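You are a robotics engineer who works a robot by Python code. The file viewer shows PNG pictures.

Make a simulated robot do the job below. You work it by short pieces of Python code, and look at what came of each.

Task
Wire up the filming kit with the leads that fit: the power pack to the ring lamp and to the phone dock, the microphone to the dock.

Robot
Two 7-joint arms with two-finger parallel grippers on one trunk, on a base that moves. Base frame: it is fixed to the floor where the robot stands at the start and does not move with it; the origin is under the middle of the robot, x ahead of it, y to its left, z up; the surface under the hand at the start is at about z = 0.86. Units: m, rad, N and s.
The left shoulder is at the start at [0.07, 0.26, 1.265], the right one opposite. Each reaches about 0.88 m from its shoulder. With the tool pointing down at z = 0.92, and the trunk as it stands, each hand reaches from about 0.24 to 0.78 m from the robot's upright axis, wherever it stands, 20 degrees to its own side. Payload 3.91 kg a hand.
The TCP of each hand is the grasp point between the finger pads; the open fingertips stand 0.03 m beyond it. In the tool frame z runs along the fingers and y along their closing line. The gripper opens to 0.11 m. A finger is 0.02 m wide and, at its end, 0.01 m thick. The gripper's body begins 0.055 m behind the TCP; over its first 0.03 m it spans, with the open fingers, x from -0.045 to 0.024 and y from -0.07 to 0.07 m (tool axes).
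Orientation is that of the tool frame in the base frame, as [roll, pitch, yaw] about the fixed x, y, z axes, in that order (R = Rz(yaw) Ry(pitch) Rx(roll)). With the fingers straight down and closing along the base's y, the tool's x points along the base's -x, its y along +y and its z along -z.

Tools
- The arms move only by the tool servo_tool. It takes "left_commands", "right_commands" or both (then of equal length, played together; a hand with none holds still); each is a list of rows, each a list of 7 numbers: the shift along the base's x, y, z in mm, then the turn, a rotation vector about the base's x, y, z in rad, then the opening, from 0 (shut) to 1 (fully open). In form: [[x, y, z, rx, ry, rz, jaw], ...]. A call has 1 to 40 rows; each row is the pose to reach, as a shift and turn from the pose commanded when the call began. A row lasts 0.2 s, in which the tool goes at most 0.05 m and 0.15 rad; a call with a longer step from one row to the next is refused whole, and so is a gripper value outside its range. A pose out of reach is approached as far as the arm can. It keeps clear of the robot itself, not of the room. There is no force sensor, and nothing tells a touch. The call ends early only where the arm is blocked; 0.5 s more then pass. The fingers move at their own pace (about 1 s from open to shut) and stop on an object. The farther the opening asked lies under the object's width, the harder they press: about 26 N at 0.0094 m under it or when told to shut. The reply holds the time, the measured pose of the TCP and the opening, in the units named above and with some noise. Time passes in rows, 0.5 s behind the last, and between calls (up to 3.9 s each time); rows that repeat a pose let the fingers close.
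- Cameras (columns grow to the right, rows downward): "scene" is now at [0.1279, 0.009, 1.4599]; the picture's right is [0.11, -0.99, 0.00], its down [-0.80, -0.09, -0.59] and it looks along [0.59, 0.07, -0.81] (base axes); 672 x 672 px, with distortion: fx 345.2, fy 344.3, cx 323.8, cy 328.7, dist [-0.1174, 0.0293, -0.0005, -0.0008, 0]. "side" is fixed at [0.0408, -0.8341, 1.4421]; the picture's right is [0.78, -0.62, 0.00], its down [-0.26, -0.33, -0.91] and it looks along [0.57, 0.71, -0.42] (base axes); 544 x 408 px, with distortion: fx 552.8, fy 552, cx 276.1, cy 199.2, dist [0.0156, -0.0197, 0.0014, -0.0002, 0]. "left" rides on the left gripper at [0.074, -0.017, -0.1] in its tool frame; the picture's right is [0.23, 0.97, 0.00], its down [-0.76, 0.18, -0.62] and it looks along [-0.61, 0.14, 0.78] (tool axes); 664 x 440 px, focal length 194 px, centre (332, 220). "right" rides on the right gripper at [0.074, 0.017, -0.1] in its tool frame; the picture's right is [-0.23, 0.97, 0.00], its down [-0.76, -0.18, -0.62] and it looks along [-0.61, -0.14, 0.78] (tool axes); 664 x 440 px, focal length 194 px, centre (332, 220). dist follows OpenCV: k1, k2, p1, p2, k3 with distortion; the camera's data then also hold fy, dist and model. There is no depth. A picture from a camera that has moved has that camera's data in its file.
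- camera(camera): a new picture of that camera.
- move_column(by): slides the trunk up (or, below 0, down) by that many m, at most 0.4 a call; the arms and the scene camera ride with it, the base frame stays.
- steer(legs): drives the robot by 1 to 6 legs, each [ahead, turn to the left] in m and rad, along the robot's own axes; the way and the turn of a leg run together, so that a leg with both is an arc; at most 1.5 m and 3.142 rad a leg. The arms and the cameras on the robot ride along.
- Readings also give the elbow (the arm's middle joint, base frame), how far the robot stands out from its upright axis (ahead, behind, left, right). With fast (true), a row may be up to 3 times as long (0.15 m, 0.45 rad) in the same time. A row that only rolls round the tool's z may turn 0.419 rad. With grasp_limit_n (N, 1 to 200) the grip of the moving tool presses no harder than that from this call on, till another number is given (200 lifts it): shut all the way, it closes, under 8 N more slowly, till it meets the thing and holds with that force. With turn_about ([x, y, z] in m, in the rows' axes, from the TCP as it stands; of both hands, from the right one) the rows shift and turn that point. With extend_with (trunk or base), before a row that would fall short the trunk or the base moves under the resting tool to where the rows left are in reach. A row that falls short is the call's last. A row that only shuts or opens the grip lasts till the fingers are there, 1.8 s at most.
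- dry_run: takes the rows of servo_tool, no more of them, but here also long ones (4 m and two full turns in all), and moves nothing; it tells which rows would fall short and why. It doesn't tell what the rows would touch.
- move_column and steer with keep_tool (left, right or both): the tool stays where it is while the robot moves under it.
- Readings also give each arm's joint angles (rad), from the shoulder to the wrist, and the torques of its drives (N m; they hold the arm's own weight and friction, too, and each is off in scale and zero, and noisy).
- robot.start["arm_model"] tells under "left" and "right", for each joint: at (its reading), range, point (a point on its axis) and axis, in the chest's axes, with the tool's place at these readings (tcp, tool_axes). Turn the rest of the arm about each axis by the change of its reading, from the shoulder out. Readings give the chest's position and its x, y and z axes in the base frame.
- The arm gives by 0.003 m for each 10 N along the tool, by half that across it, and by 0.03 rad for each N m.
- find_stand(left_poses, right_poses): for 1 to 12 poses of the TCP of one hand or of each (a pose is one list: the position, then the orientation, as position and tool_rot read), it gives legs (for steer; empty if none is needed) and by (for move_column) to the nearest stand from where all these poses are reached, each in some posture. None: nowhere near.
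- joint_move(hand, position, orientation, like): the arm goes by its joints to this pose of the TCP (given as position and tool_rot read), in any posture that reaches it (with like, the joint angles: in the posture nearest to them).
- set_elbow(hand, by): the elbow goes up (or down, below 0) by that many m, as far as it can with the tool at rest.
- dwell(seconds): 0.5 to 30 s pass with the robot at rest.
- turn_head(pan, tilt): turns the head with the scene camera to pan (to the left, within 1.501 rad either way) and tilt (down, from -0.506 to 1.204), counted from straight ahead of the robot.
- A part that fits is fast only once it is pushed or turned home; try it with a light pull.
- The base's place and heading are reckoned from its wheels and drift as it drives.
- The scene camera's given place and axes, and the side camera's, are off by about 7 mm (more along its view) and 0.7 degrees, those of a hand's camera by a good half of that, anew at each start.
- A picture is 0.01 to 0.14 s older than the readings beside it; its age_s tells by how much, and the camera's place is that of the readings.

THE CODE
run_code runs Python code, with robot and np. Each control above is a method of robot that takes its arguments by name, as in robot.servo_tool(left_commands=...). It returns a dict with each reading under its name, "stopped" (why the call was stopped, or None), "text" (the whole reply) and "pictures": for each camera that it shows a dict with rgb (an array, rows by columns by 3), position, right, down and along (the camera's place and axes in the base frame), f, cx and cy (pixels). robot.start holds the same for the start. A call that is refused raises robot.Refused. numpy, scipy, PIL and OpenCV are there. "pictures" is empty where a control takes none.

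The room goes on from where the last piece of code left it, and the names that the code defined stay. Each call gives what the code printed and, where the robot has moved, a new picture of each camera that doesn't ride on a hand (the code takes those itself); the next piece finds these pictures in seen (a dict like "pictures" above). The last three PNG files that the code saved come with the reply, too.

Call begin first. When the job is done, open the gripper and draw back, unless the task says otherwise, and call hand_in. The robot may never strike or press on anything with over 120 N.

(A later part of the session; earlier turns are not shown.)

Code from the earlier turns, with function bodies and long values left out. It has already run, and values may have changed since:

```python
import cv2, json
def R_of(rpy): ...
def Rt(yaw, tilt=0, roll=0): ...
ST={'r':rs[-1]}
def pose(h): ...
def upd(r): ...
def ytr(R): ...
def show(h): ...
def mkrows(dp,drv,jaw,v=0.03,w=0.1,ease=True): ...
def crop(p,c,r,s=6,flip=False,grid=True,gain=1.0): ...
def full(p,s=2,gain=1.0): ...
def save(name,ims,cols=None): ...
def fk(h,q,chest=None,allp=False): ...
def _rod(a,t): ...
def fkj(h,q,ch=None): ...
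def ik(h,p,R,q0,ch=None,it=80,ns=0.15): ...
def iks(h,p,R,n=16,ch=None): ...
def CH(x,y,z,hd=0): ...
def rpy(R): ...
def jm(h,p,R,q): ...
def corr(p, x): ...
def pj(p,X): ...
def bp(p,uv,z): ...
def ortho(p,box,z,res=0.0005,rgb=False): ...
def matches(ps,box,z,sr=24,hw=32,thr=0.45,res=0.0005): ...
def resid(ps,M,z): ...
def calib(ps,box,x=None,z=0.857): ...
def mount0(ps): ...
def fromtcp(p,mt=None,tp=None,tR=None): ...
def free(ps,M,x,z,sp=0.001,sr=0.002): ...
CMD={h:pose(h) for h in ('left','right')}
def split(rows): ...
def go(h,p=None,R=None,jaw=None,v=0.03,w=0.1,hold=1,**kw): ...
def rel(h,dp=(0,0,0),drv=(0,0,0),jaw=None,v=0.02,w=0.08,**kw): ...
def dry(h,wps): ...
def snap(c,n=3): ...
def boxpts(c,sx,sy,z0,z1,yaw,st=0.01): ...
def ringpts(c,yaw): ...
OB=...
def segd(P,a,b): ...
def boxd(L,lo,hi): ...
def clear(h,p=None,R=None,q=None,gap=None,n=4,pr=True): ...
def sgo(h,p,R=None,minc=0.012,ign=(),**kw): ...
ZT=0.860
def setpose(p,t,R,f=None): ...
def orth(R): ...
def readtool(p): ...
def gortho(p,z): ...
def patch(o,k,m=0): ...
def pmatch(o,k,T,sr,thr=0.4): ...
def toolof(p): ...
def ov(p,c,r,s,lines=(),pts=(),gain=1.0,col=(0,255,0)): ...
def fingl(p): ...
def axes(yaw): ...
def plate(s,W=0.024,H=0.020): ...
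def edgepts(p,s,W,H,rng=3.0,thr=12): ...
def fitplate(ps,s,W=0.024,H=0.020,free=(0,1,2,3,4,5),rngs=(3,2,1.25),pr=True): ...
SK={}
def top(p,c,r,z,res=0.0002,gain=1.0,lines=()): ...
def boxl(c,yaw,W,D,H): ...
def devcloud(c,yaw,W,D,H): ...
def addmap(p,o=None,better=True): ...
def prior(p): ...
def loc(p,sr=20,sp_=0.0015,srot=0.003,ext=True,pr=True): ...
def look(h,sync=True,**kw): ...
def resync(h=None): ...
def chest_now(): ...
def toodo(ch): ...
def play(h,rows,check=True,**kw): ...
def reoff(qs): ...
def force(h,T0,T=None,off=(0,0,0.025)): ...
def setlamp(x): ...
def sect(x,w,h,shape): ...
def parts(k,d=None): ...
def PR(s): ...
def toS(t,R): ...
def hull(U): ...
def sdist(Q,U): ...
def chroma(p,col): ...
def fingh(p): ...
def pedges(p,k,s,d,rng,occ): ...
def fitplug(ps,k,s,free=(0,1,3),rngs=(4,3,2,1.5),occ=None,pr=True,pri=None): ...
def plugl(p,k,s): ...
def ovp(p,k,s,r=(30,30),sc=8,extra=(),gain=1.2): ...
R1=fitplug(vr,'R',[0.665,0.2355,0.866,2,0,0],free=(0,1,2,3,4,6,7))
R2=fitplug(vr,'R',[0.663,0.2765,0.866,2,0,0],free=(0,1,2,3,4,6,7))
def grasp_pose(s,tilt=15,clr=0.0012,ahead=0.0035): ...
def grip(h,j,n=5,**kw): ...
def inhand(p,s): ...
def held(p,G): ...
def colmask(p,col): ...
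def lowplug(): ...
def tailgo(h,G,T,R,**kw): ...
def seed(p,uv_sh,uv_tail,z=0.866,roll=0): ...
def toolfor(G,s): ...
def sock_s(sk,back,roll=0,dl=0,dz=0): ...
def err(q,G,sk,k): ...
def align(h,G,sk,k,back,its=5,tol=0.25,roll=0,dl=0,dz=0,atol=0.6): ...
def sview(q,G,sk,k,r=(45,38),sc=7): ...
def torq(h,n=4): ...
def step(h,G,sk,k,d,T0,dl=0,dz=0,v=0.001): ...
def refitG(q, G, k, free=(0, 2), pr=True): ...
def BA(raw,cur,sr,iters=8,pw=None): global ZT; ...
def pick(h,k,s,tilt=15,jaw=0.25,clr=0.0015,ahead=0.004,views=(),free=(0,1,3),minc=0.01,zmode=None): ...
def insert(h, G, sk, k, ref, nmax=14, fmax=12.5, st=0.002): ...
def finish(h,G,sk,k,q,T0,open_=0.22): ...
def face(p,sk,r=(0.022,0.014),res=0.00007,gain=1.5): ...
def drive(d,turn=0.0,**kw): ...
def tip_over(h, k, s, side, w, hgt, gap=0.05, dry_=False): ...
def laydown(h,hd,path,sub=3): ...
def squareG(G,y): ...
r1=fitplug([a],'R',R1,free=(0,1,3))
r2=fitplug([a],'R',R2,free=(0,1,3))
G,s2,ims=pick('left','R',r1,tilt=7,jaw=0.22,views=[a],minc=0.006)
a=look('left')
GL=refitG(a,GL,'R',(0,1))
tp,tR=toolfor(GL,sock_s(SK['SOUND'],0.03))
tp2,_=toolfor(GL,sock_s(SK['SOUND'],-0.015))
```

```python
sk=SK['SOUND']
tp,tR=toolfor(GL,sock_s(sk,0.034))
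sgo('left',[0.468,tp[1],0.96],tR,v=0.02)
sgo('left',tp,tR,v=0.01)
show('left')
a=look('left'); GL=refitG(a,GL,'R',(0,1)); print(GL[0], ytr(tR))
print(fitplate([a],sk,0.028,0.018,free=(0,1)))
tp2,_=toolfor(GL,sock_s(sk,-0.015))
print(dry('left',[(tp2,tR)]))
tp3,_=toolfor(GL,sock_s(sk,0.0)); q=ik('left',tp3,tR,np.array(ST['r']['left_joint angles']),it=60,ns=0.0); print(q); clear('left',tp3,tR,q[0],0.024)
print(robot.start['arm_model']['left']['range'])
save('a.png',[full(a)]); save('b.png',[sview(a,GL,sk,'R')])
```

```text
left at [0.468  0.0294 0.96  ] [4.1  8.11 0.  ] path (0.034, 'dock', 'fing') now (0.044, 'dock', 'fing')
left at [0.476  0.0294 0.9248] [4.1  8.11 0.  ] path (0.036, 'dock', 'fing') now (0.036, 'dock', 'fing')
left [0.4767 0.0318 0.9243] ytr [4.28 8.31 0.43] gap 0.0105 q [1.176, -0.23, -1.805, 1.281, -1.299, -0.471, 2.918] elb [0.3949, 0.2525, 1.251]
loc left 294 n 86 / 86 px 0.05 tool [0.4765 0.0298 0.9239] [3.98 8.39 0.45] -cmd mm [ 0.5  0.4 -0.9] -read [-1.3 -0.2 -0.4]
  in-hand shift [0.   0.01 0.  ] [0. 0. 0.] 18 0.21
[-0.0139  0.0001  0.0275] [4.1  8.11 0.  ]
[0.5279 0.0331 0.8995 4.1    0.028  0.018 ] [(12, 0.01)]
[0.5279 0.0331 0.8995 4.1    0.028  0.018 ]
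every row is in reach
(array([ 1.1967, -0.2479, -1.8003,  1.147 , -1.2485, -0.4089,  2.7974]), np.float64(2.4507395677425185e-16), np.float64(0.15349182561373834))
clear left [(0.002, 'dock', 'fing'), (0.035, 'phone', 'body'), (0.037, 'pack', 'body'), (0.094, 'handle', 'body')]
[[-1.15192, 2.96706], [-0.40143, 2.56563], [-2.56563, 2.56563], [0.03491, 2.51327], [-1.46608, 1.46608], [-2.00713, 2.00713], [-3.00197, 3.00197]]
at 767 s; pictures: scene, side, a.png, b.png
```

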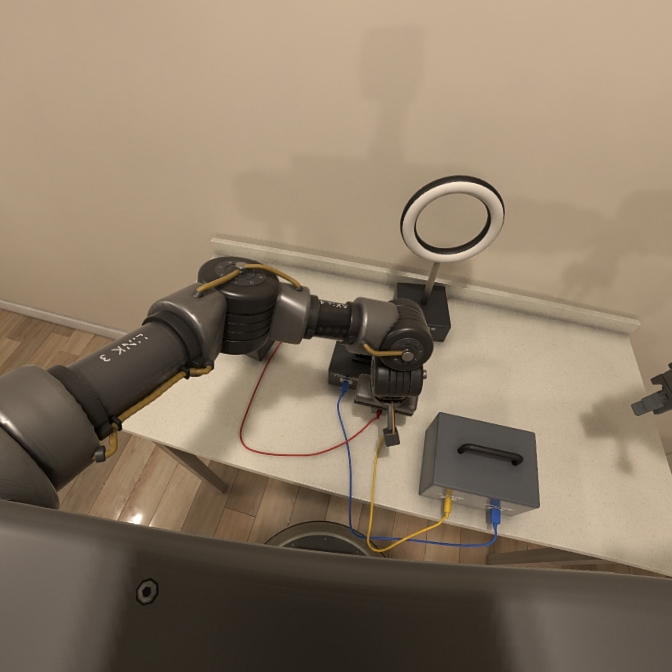

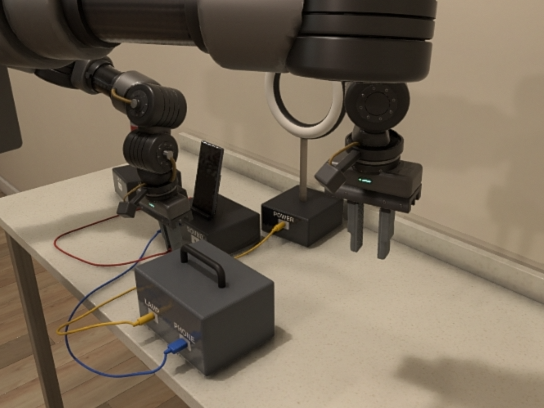

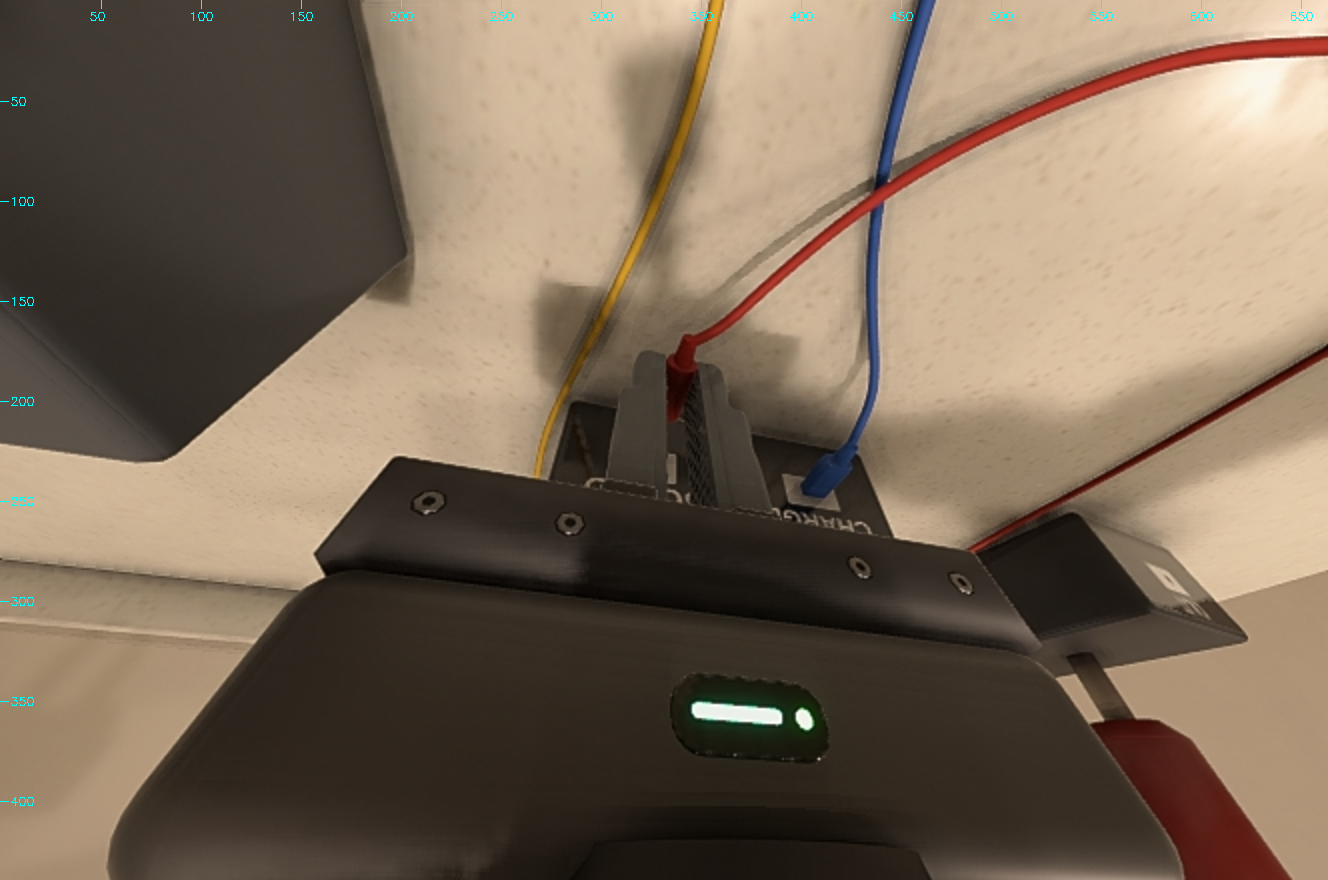

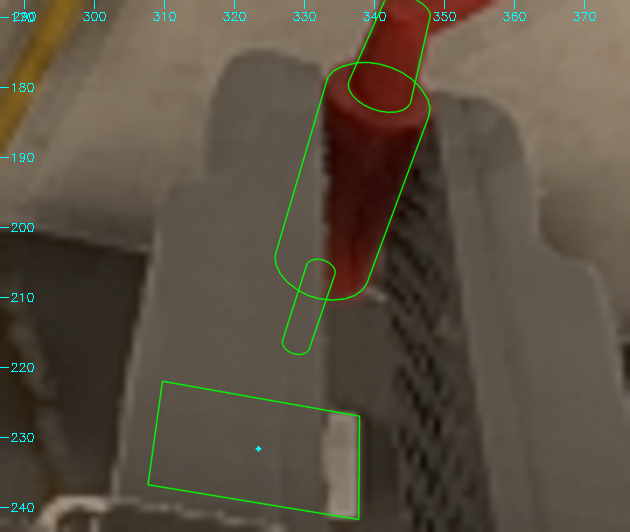

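```python
GL=(np.array([GL[0][0],-0.0001,GL[0][2]]),Rt(0,7.5).T@PR(np.zeros(6)))
print(ytr(toolfor(GL,sock_s(sk,0.03))[1]))
q=align('left',GL,sk,'R',0.026,its=3)
q=align('left',GL,sk,'R',0.0165,its=6)
print(fitplate([q],SK['CHARGE'],0.028,0.018,free=(0,1)))
save('b.png',[sview(q,GL,sk,'R'),ov(q,pj(q,SK['CHARGE'][:3])[0][0],(45,38),7,[plate(SK['CHARGE'],0.028,0.018)])])
```

```text
[4.1 7.5 0. ]
 n 85 tip [-20.36   0.38  -0.66] sh [-33.36   0.41  -0.86] ang [-0.13  0.89  0.45]
 n 90 tip [-13.36  -0.82   0.64] sh [-26.36  -0.79   0.64] ang [-0.14  0.02 -0.2 ]
 n 92 tip [-13.37   0.14  -0.44] sh [-26.37   0.17  -0.46] ang [-0.12  0.05 -0.19]
 n 92 tip [-13.37   0.15  -0.44] sh [-26.37   0.17  -0.45] ang [-0.12  0.05 -0.19]
 n 97 tip [-3.46  0.88  0.38] sh [-16.45   0.8    0.42] ang [ 0.38 -0.17  0.31]
 n 99 tip [-3.12 -0.64  0.27] sh [-16.12  -0.61   0.27] ang [-0.12 -0.03 -0.21]
 n 100 tip [-3.27  0.03  0.04] sh [-16.27   0.06   0.05] ang [-0.13 -0.04 -0.18]
[0.5217 0.1171 0.8994 4.6004 0.028  0.018 ] [(47, 0.12)]
[0.5217 0.1171 0.8994 4.6004 0.028  0.018 ]
at 772 s; pictures: scene, side, b.png
```

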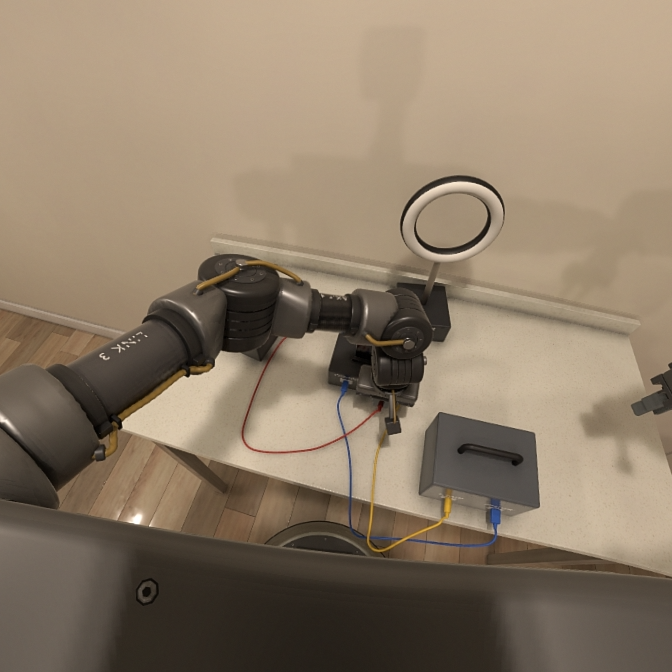

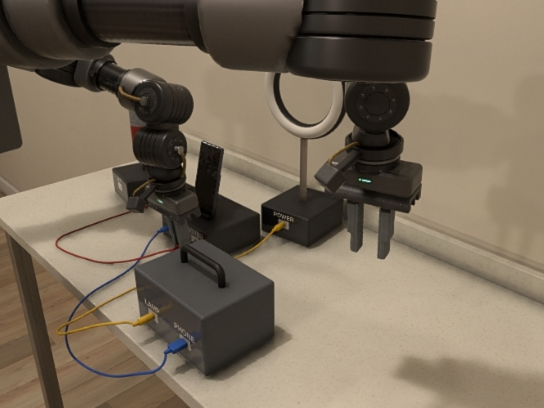

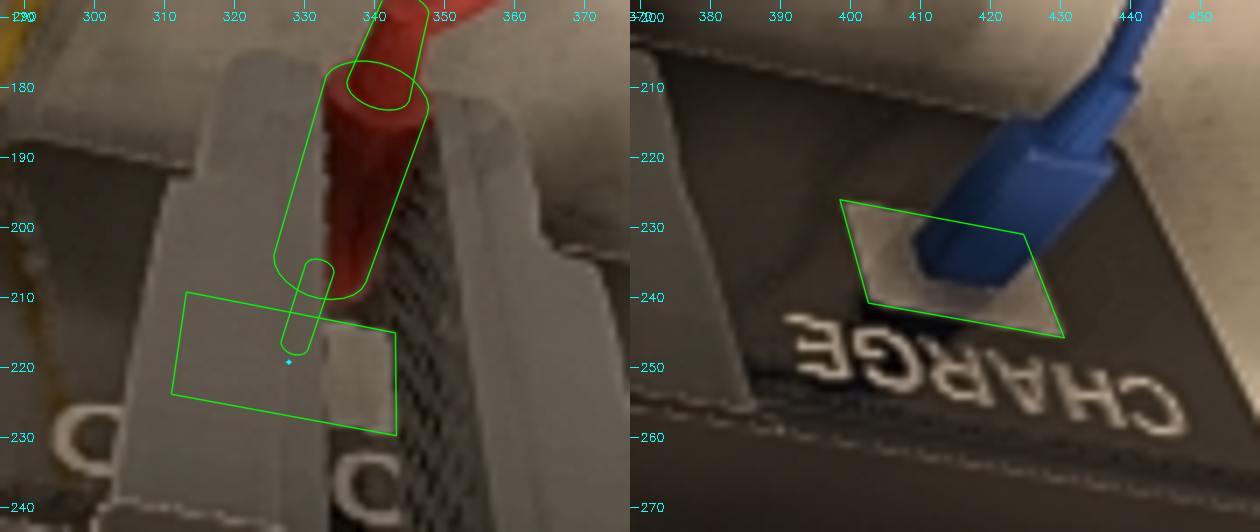

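```python
q,e,T0=insert('left',GL,sk,'R',SK['CHARGE'],nmax=12,fmax=11.5)
save('b.png',[sview(q,GL,sk,'R'),ov(q,pj(q,SK['CHARGE'][:3])[0][0],(45,38),7,[plate(SK['CHARGE'],0.028,0.018)])])
```

```text
tip [-2.12  0.04 -0.26] sh -15.12 cmd tip [-1.27  0.03  0.04] ang [-0.1 -0.1 -0.2] F [-0.  -0.6 -0.4] n 98
 tip [-0.34  0.05 -0.58] sh -13.34 cmd tip [0.73 0.03 0.04] ang [-0.2 -0.1 -0.2] F [ 0.1 -0.2  0. ] n 98
 tip [ 0.32  0.02 -0.32] sh -12.68 cmd tip [2.73 0.03 0.04] ang [-0.2 -0.2 -0.2] F [ 2.7  0.3 -1.2] n 100
 tip [ 3.14 -0.08  0.52] sh -9.86 cmd tip [4.73 0.03 0.04] ang [-0.3 -0.  -0.3] F [ 3.1  2.1 -2.1] n 102
 tip [ 5.48 -0.12  0.51] sh -7.52 cmd tip [6.73 0.03 0.04] ang [-0.2  0.  -0.2] F [ 2.1  1.6 -2.1] n 103
 tip [ 6.41 -0.13  0.54] sh -6.59 cmd tip [8.73 0.03 0.04] ang [-0.2 -0.1 -0.2] F [ 4.1  1.4 -3. ] n 104
 tip [ 7.27 -0.14  0.54] sh -5.73 cmd tip [10.73  0.03  0.04] ang [-0.3 -0.2 -0.2] F [ 6.1  1.2 -3. ] n 103
 tip [ 7.99 -0.13  0.53] sh -5.01 cmd tip [12.73  0.03  0.04] ang [-0.3 -0.4 -0.2] F [ 8.1  1.5 -3.2] n 103
 tip [ 8.89 -0.16  0.51] sh -4.11 cmd tip [14.73  0.03  0.04] ang [-0.2 -0.5 -0.2] F [10.   0.6 -3.1] n 110
 tip [12.65 -0.15  0.47] sh -0.35 cmd tip [16.73  0.03  0.04] ang [-0.3 -0.4 -0.3] F [ 8.   1.9 -2. ] n 107
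 tip [12.93 -0.17  0.45] sh -0.07 cmd tip [18.73  0.03  0.04] ang [-0.3 -0.5 -0.3] F [10.3  1.9 -2. ] n 107
 tip [13.16 -0.3   0.42] sh 0.16 cmd tip [20.73  0.03  0.04] ang [-0.3 -0.7 -0.2] F [14.2  1.4 -1.8] n 111
  in-hand shift [0.04 0.2  0.  ] [0. 0. 0.] 18 0.19
at 793 s; pictures: scene, side, b.png
```

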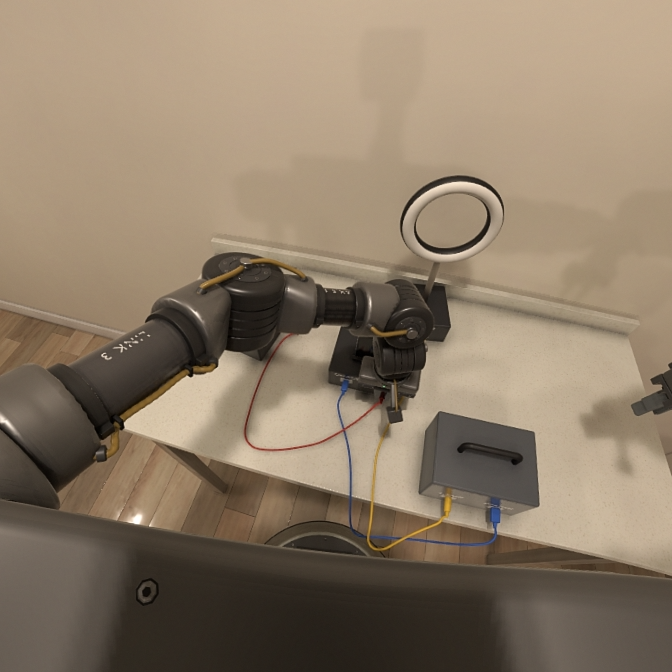

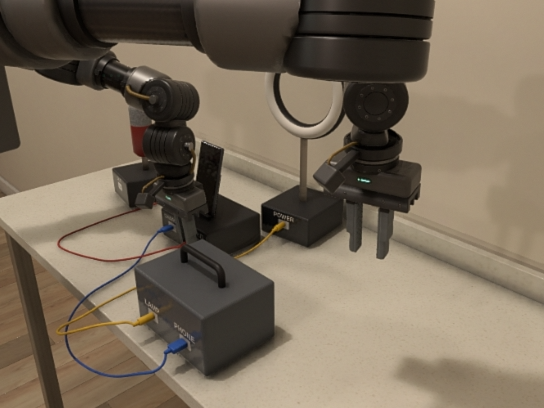

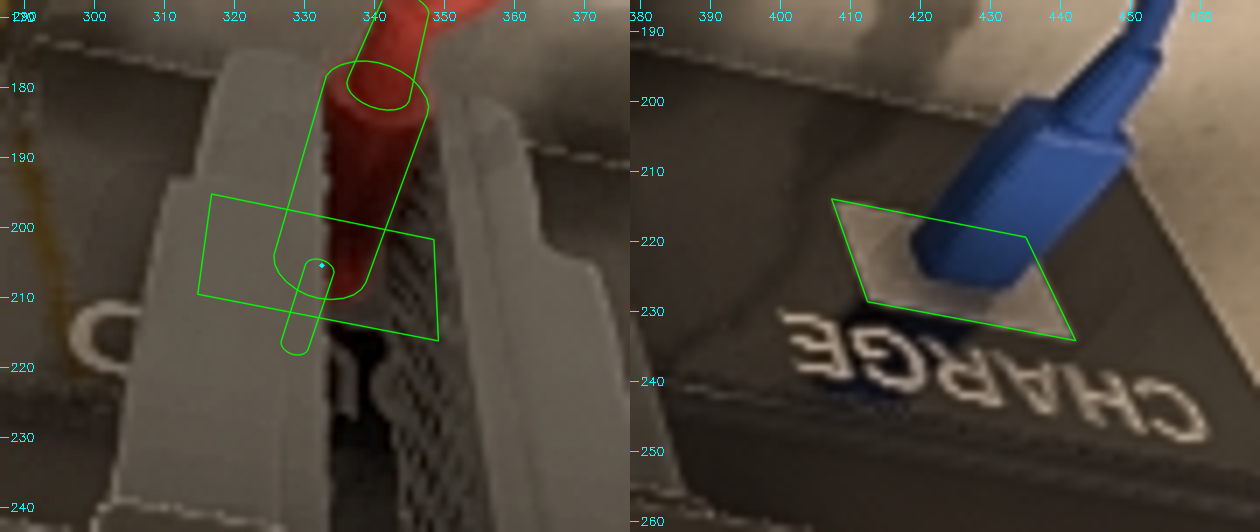

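```python
sF,a,b=finish('left',GL,sk,'R',q,T0)
print(sF)
s=fitplug([a,b],'R',sF,free=(0,1)); print((s[:3]-sk[:3])@np.array(axes(sk[3])).T*1000)
save('b.png',[ovp(a,'R',s,(40,35),7),ovp(b,'R',s,(40,35),7)])
save('a.png',[full(b)])
```

```text
tip [13.18 -0.27  0.47] sh 0.18 cmd tip [13.16  0.03  0.04] ang [-0.2  0.  -0.3] F [ 1.   2.8 -3.4] n 106
 tip [13.16 -0.25  0.49] sh 0.16 cmd tip [11.16  0.03  0.04] ang [-0.2  0.2 -0.3] F [-3.9  3.6 -0.3] n 108
pull moved it by -0.02 mm
 tip [13.16 -0.24  0.47] sh 0.16 cmd tip [13.16  0.03  0.04] ang [-0.2  0.2 -0.3] F [ 0.3  2.5 -2.7] n 106
left gap 0.0248
loc left 318 n 104 / 107 px 0.06 tool [0.5102 0.0325 0.9242] [3.92 7.49 0.22] -cmd mm [-0.1  0.4 -0.8] -read [-0.9 -1.2 -0.8]
loc left 319 n 132 / 132 px 0.05 tool [0.5102 0.0328 0.9699] [3.91 7.5  0.22] -cmd mm [-0.   0.3  0.7] -read [-1.2 -0.5  0. ]
[ 0.5277  0.0329  0.8999  3.9088  0.1744 -0.2863]
R [ 0.5277  0.0331  0.8999  3.9088  0.1744 -0.2863] [26.  11.3 11.3 10. ] [(98, 0.13), (93, 0.11)]
[ 0.2218 -0.0141  0.4276]
at 802 s; pictures: scene, side, b.png, a.png
```

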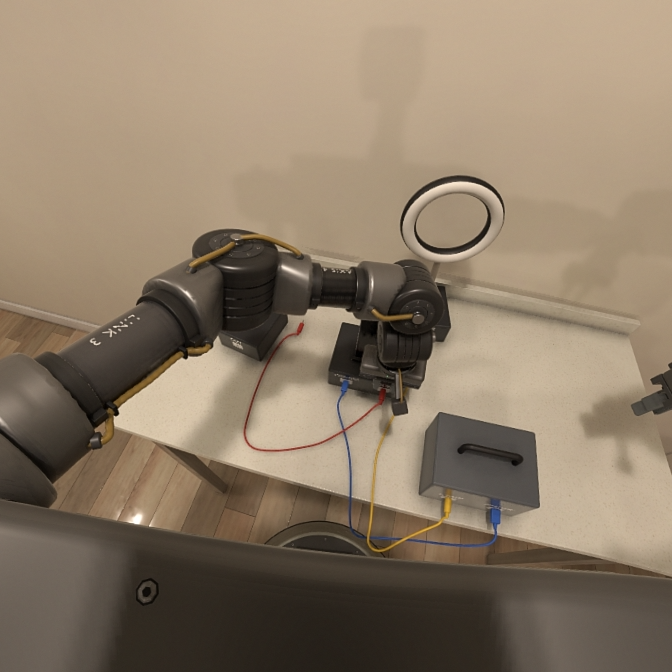

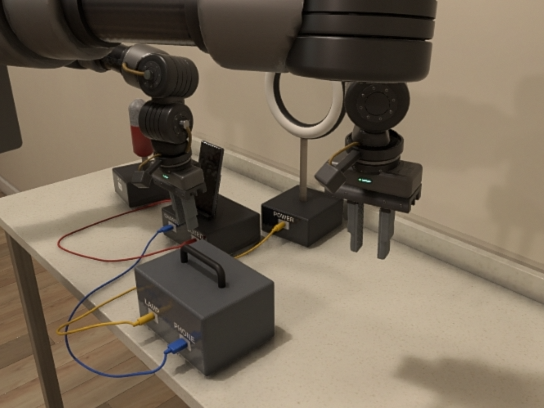

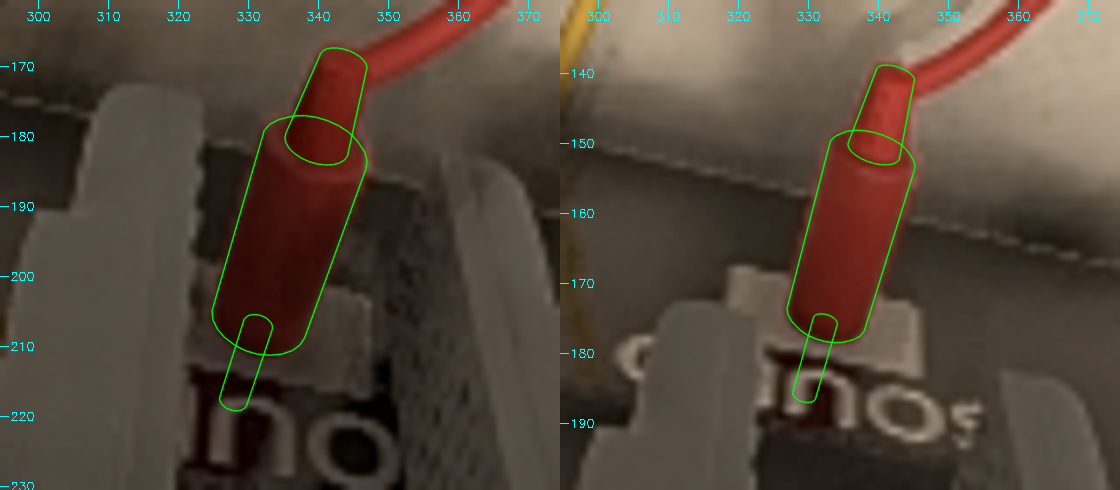

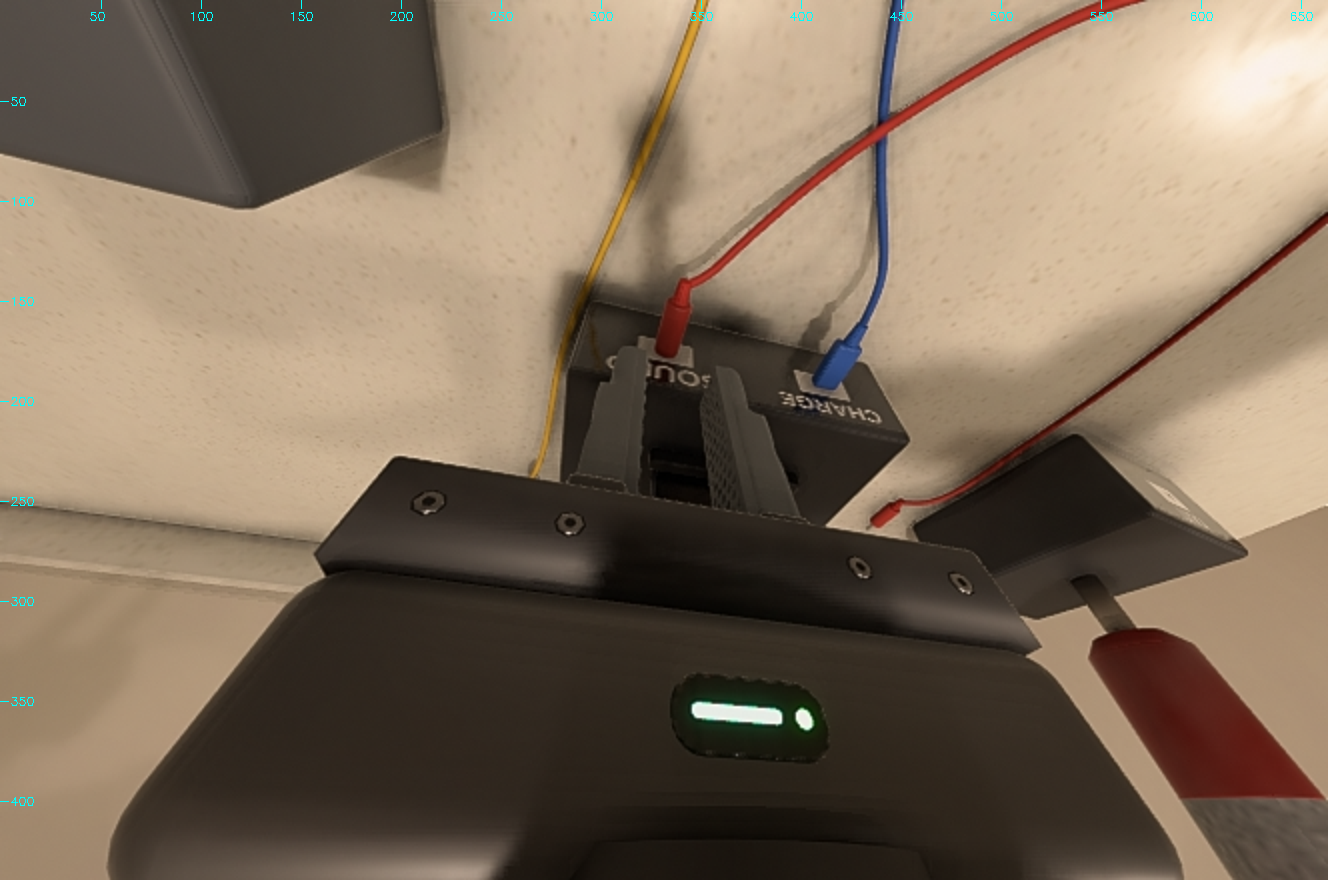

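```python
sgo('left',[0.485,0.04,0.98],Rt(0,7.5),minc=0.005)
sgo('left',[0.47,0.25,0.98],Rt(-5,8),jaw=0.5)
c0=look('left')
sgo('left',[0.465,0.385,0.95],Rt(-6.5,10))
v1=look('left')
sgo('left',[0.475,0.395,0.925],Rt(-6.5,10))
v2=look('left')
sgo('left',[0.46,0.37,0.93],Rt(-6.5,22))
v3=look('left')
for v in (v1,v2,v3):
    fitplate([v],SK['OUT'],0.028,0.018,free=(0,1))
s=fitplate([v1,v2,v3],SK['OUT'],0.028,0.018,free=(0,1,2,3))
sO=fitplate([v1,v2,v3],SK['OUT'],0.028,0.018,free=(0,1))
save('a.png',[face(v,sO) for v in (v1,v2,v3)])
save('b.png',[full(v) for v in (c0,v2)],cols=1)
show('left')
```

```text
left at [0.485 0.04  0.98 ] [-0.   7.5  0. ] path (0.021, 'dock', 'fing') now (0.033, 'dock', 'fing')
left at [0.47 0.25 0.98] [-5.  8.  0.] path (0.03, 'dock', 'fing') now (0.053, 'micbase', 'fing')
loc left 320 n 113 / 114 px 0.05 tool [0.4698 0.2504 0.9802] [-4.93  8.08 -0.26] -cmd mm [-0.2  0.4  0.2] -read [-1.5 -0.6  0.6]
left at [0.465 0.385 0.95 ] [-6.5 10.   0. ] path (0.036, 'micbase', 'fing') now (0.046, 'micbase', 'fing')
loc left 321 n 159 / 159 px 0.06 tool [0.4648 0.3848 0.9495] [-6.43 10.    0.18] -cmd mm [-0.2 -0.2 -0.5] -read [-1.8 -0.5 -0.2]
left at [0.475 0.395 0.925] [-6.5 10.   0. ] path (0.037, 'micbase', 'fing') now (0.037, 'micbase', 'fing')
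loc left 322 n 139 / 139 px 0.06 tool [0.4744 0.3949 0.925 ] [-6.41 10.    0.11] -cmd mm [-0.6 -0.1  0. ] -read [-0.3 -0.3  0.2]
left at [0.46 0.37 0.93] [-6.5 22.   0. ] path (0.04, 'micbase', 'fing') now (0.043, 'micbase', 'fing')
loc left 323 n 139 / 140 px 0.06 tool [0.4609 0.3704 0.9308] [-6.4  21.89  0.02] -cmd mm [0.9 0.4 0.8] -read [-0.6 -0.6 -0.3]
[ 0.5281  0.3895  0.8997 -6.557   0.028   0.018 ] [(51, 0.11)]
[ 0.528   0.3896  0.8997 -6.557   0.028   0.018 ] [(59, 0.14)]
[ 0.5279  0.3895  0.8997 -6.557   0.028   0.018 ] [(55, 0.13)]
[ 0.5276  0.3895  0.9001 -6.1492  0.028   0.018 ] [(51, 0.12), (60, 0.12), (55, 0.09)]
[ 0.528   0.3895  0.8997 -6.557   0.028   0.018 ] [(51, 0.11), (59, 0.13), (55, 0.12)]
left [0.458  0.3741 0.9314] ytr [-6.12 21.89 -0.02] gap 0.0543 q [1.264, 0.737, -1.962, 1.874, -0.709, -0.623, 2.143] elb [0.2688, 0.5818, 1.293]
at 810 s; pictures: scene, side, a.png, b.png
```

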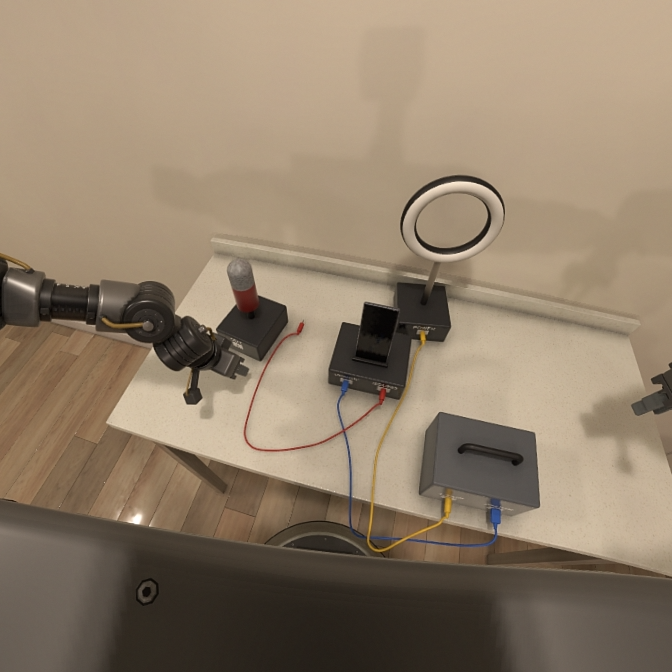

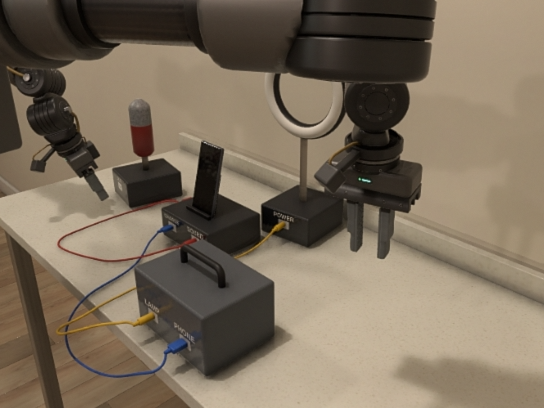

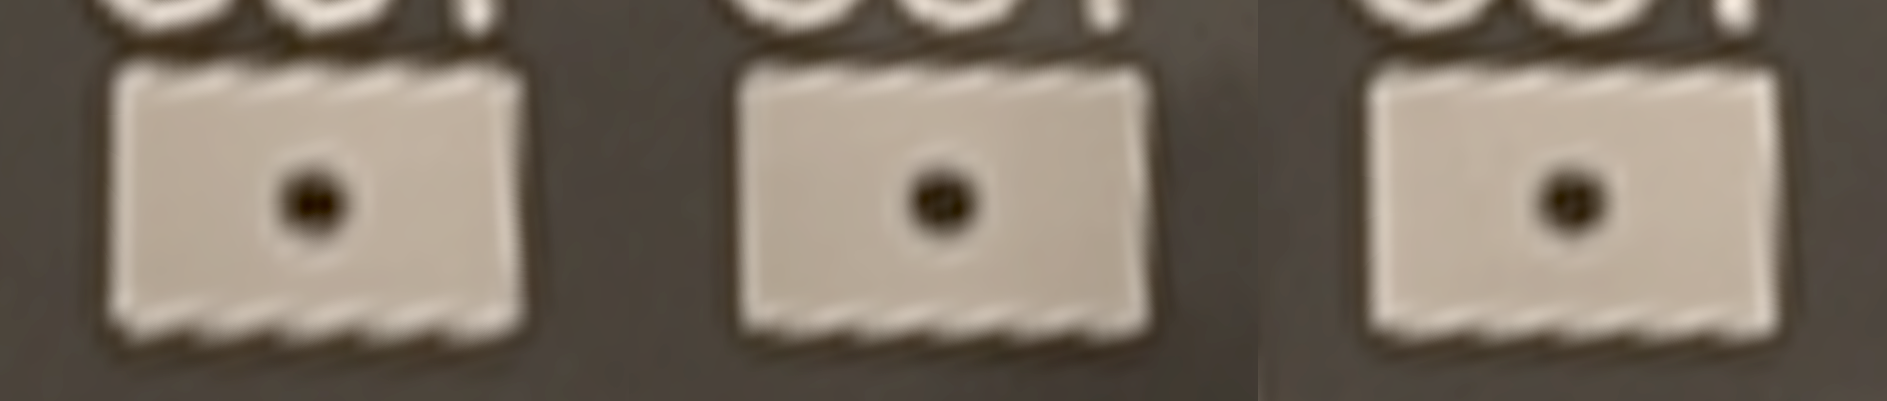

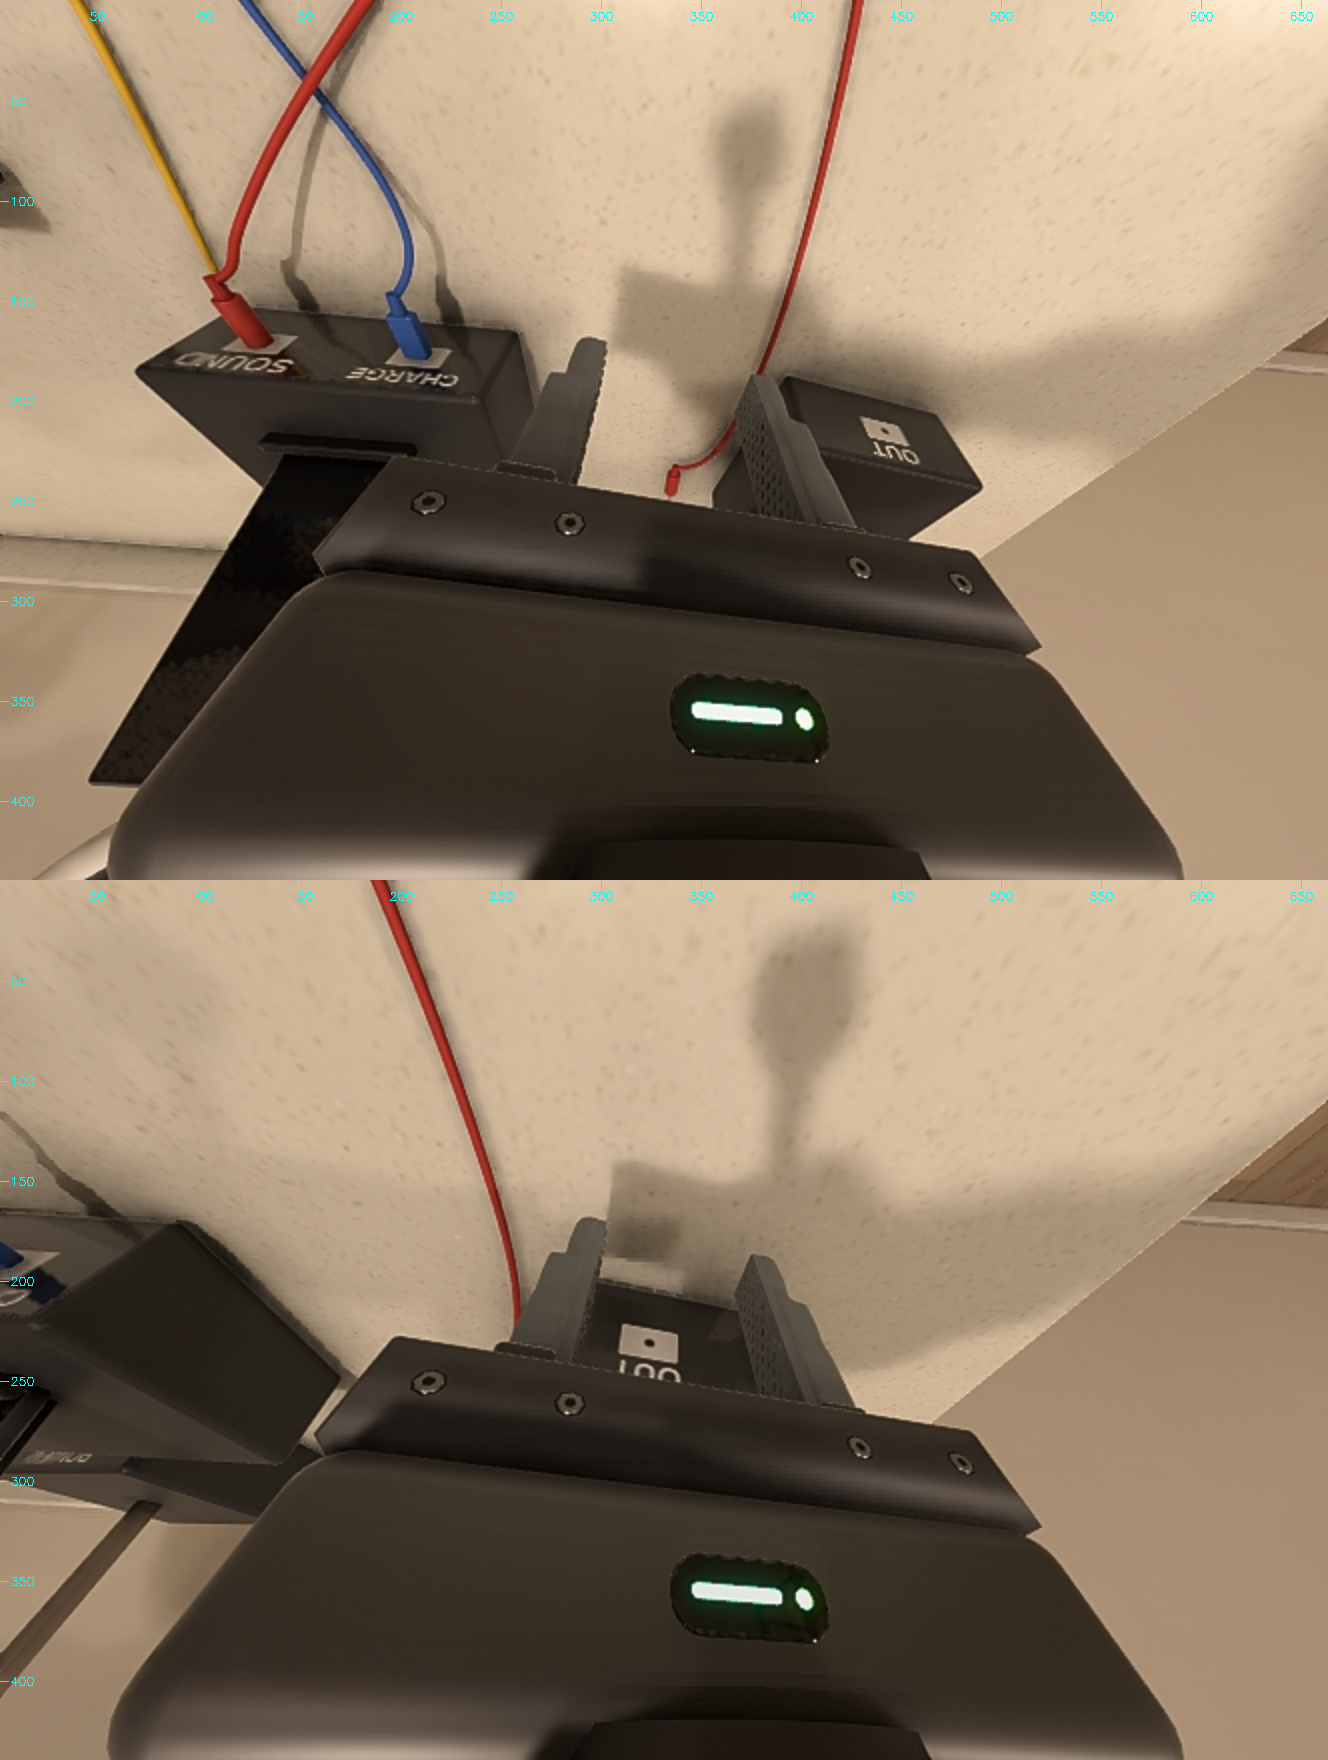

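```python
SK['OUT']=np.r_[0.5279,0.3895,0.9000,-6.4,0.028,0.018]
def redline(v,xs,y0=0.2,y1=0.36,z=0.8615):
    out=[]
    for x in xs:
        ys=np.arange(y0,y1,0.0002);P=np.c_[np.full(len(ys),x),ys,np.full(len(ys),z)]
        uv=pj(v,P)[0];im=v['rgb'].astype(np.float32)
        c=cv2.remap(im,uv[:,0].astype(np.float32)[None],uv[:,1].astype(np.float32)[None],cv2.INTER_LINEAR)[0]
        w=(c[:,0]>1.8*c[:,1])&(c[:,0]>50)
        out.append((x,round(float(ys[w].mean()),4) if w.any() else None,round(w.sum()*0.2,1)))
    return out
xs=np.round(np.arange(0.38,0.62,0.02),2)
for v in (c0,v1,v3): print(redline(v,xs))
print(OB['micbase'][np.argsort(OB['micbase'][:,0]+OB['micbase'][:,1])[:3]])
mb=OB['micbase']; print(mb[:,0].min(),mb[:,0].max(),mb[:,1].min(),mb[:,1].max())
```

```text
[(np.float64(0.38), 0.2995, np.float64(3.6)), (np.float64(0.4), 0.3033, np.float64(3.6)), (np.float64(0.42), 0.3066, np.float64(3.4)), (np.float64(0.44), 0.3094, np.float64(3.4)), (np.float64(0.46), 0.3117, np.float64(3.2)), (np.float64(0.48), 0.3134, np.float64(3.8)), (np.float64(0.5), 0.3143, np.float64(3.6)), (np.float64(0.52), 0.3147, np.float64(3.6)), (np.float64(0.54), None, np.float64(0.0)), (np.float64(0.56), None, np.float64(0.0)), (np.float64(0.58), 0.3104, np.float64(5.0)), (np.float64(0.6), 0.307, np.float64(5.8))]
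[(np.float64(0.38), None, np.float64(0.0)), (np.float64(0.4), 0.3034, np.float64(3.8)), (np.float64(0.42), 0.3066, np.float64(3.8)), (np.float64(0.44), 0.3092, np.float64(3.8)), (np.float64(0.46), 0.3115, np.float64(3.6)), (np.float64(0.48), 0.3132, np.float64(3.8)), (np.float64(0.5), 0.3143, np.float64(3.6)), (np.float64(0.52), 0.3145, np.float64(3.6)), (np.float64(0.54), None, np.float64(0.0)), (np.float64(0.56), None, np.float64(0.0)), (np.float64(0.58), None, np.float64(0.0)), (np.float64(0.6), None, np.float64(0.0))]
[(np.float64(0.38), None, np.float64(0.0)), (np.float64(0.4), 0.3033, np.float64(4.0)), (np.float64(0.42), 0.3066, np.float64(4.2)), (np.float64(0.44), 0.3094, np.float64(3.8)), (np.float64(0.46), 0.3115, np.float64(4.0)), (np.float64(0.48), 0.3133, np.float64(3.6)), (np.float64(0.5), 0.3143, np.float64(3.6)), (np.float64(0.52), 0.3134, np.float64(0.6)), (np.float64(0.54), None, np.float64(0.0)), (np.float64(0.56), None, np.float64(0.0)), (np.float64(0.58), None, np.float64(0.0)), (np.float64(0.6), None, np.float64(0.0))]
[[0.5207 0.3296 0.8597]
 [0.5207 0.3296 0.8647]
 [0.5207 0.3296 0.8697]]
0.5206743386081132 0.6735389838513126 0.3134958143329925 0.4487917472740414
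at 810 s; pictures: none, as the robot has not moved
```

```python
R=Rt(3.5,0)
sgo('left',[0.475,0.313,0.93],R,jaw=0.2)
look('left')
sgo('left',[0.475,0.3129,0.897],R,v=0.008)
look('left')
go('left',[0.475,0.3129,ZT+0.0305],R,v=0.003)
a=look('left',sync=False)
print(a['T'][0][2]-0.03-ZT)
grip('left',0.0)
b=look('left',sync=False)
save('a.png',[crop(a,(345,180),(60,45),6),crop(b,(345,180),(60,45),6)])
```

```text
left at [0.475 0.313 0.93 ] [ 3.5 -0.   0. ] path (0.036, 'micbase', 'fing') now (0.036, 'micbase', 'fing')
loc left 324 n 132 / 133 px 0.05 tool [0.4744 0.3122 0.9294] [ 3.56  0.   -0.05] -cmd mm [-0.6 -0.8 -0.6] -read [-1.9 -1.6 -0.3]
left at [0.475  0.3129 0.897 ] [ 3.5 -0.   0. ] path (0.017, 'micbase', 'body') now (0.017, 'micbase', 'body')
loc left 325 n 111 / 112 px 0.05 tool [0.476  0.3131 0.8966] [ 3.53  0.04 -0.05] -cmd mm [ 1.   0.2 -0.4] -read [-1.1 -0.8 -1.2]
loc left 326 n 103 / 103 px 0.05 tool [0.4749 0.3134 0.8905] [ 3.54  0.04 -0.03] -cmd mm [-0.1  0.5  0.4] -read [-1.  -1.1  0. ]
0.0009481558842659998
left gap 0.003
loc left 327 n 105 / 105 px 0.06 tool [0.4751 0.3132 0.8903] [ 3.03  0.02 -0.02] -cmd mm [0.1 0.3 0.2] -read [-1.6 -1.1 -0.2]
at 817 s; pictures: scene, side, a.png
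```

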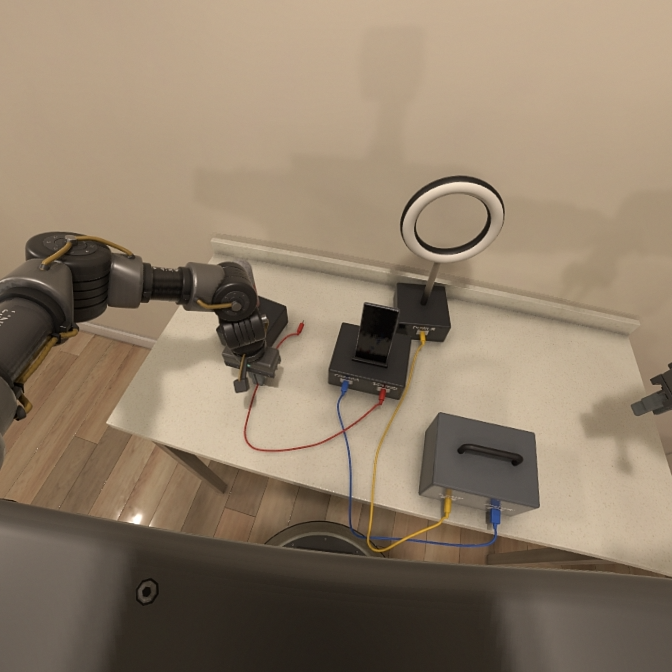

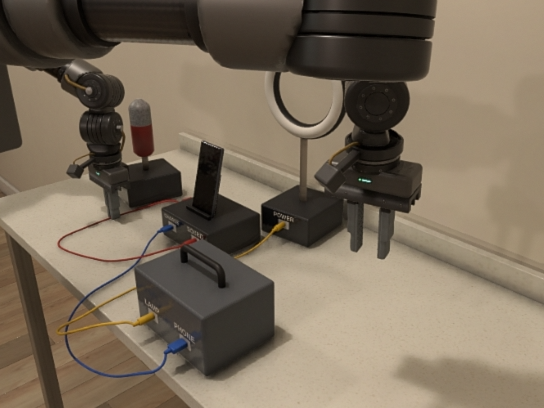

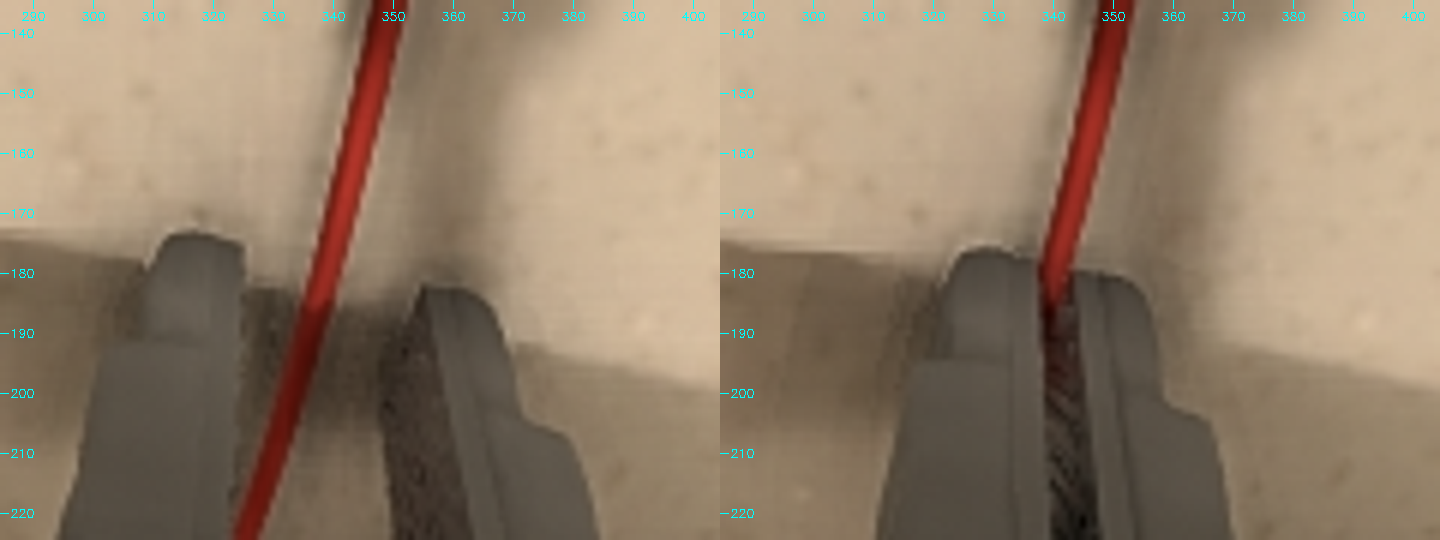

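```python
rel('left',[0,0,0.003],v=0.003)
p=CMD['left'][0].copy()
sgo('left',[0.43,0.275,p[2]],Rt(3.5,0),v=0.008)
show('left')
s1=snap('scene') if False else None
sgo('left',[0.39,0.25,p[2]],Rt(3.5,0),v=0.008)
b=look('left')
save('a.png',[full(b)])
```

```text
left at [0.43  0.275 0.893] [ 3.5 -0.   0. ] path (0.027, 'micbase', 'body') now (0.049, 'micbase', 'body')
left [0.429  0.2776 0.8951] ytr [3.41 0.17 0.09] gap 0.003 q [1.216, 0.38, -1.909, 1.667, -1.126, -0.372, 2.656] elb [0.3501, 0.4768, 1.2602]
left at [0.39  0.25  0.893] [ 3.5 -0.   0. ] path (0.067, 'dock', 'body') now (0.08, 'dock', 'body')
loc left 328 n 97 / 98 px 0.12 tool [0.3895 0.2504 0.8928] [ 3.08  0.   -0.02] -cmd mm [-0.5  0.4 -0.2] -read [-1.  -0.6 -0.6]
at 823 s; pictures: scene, side, a.png
```

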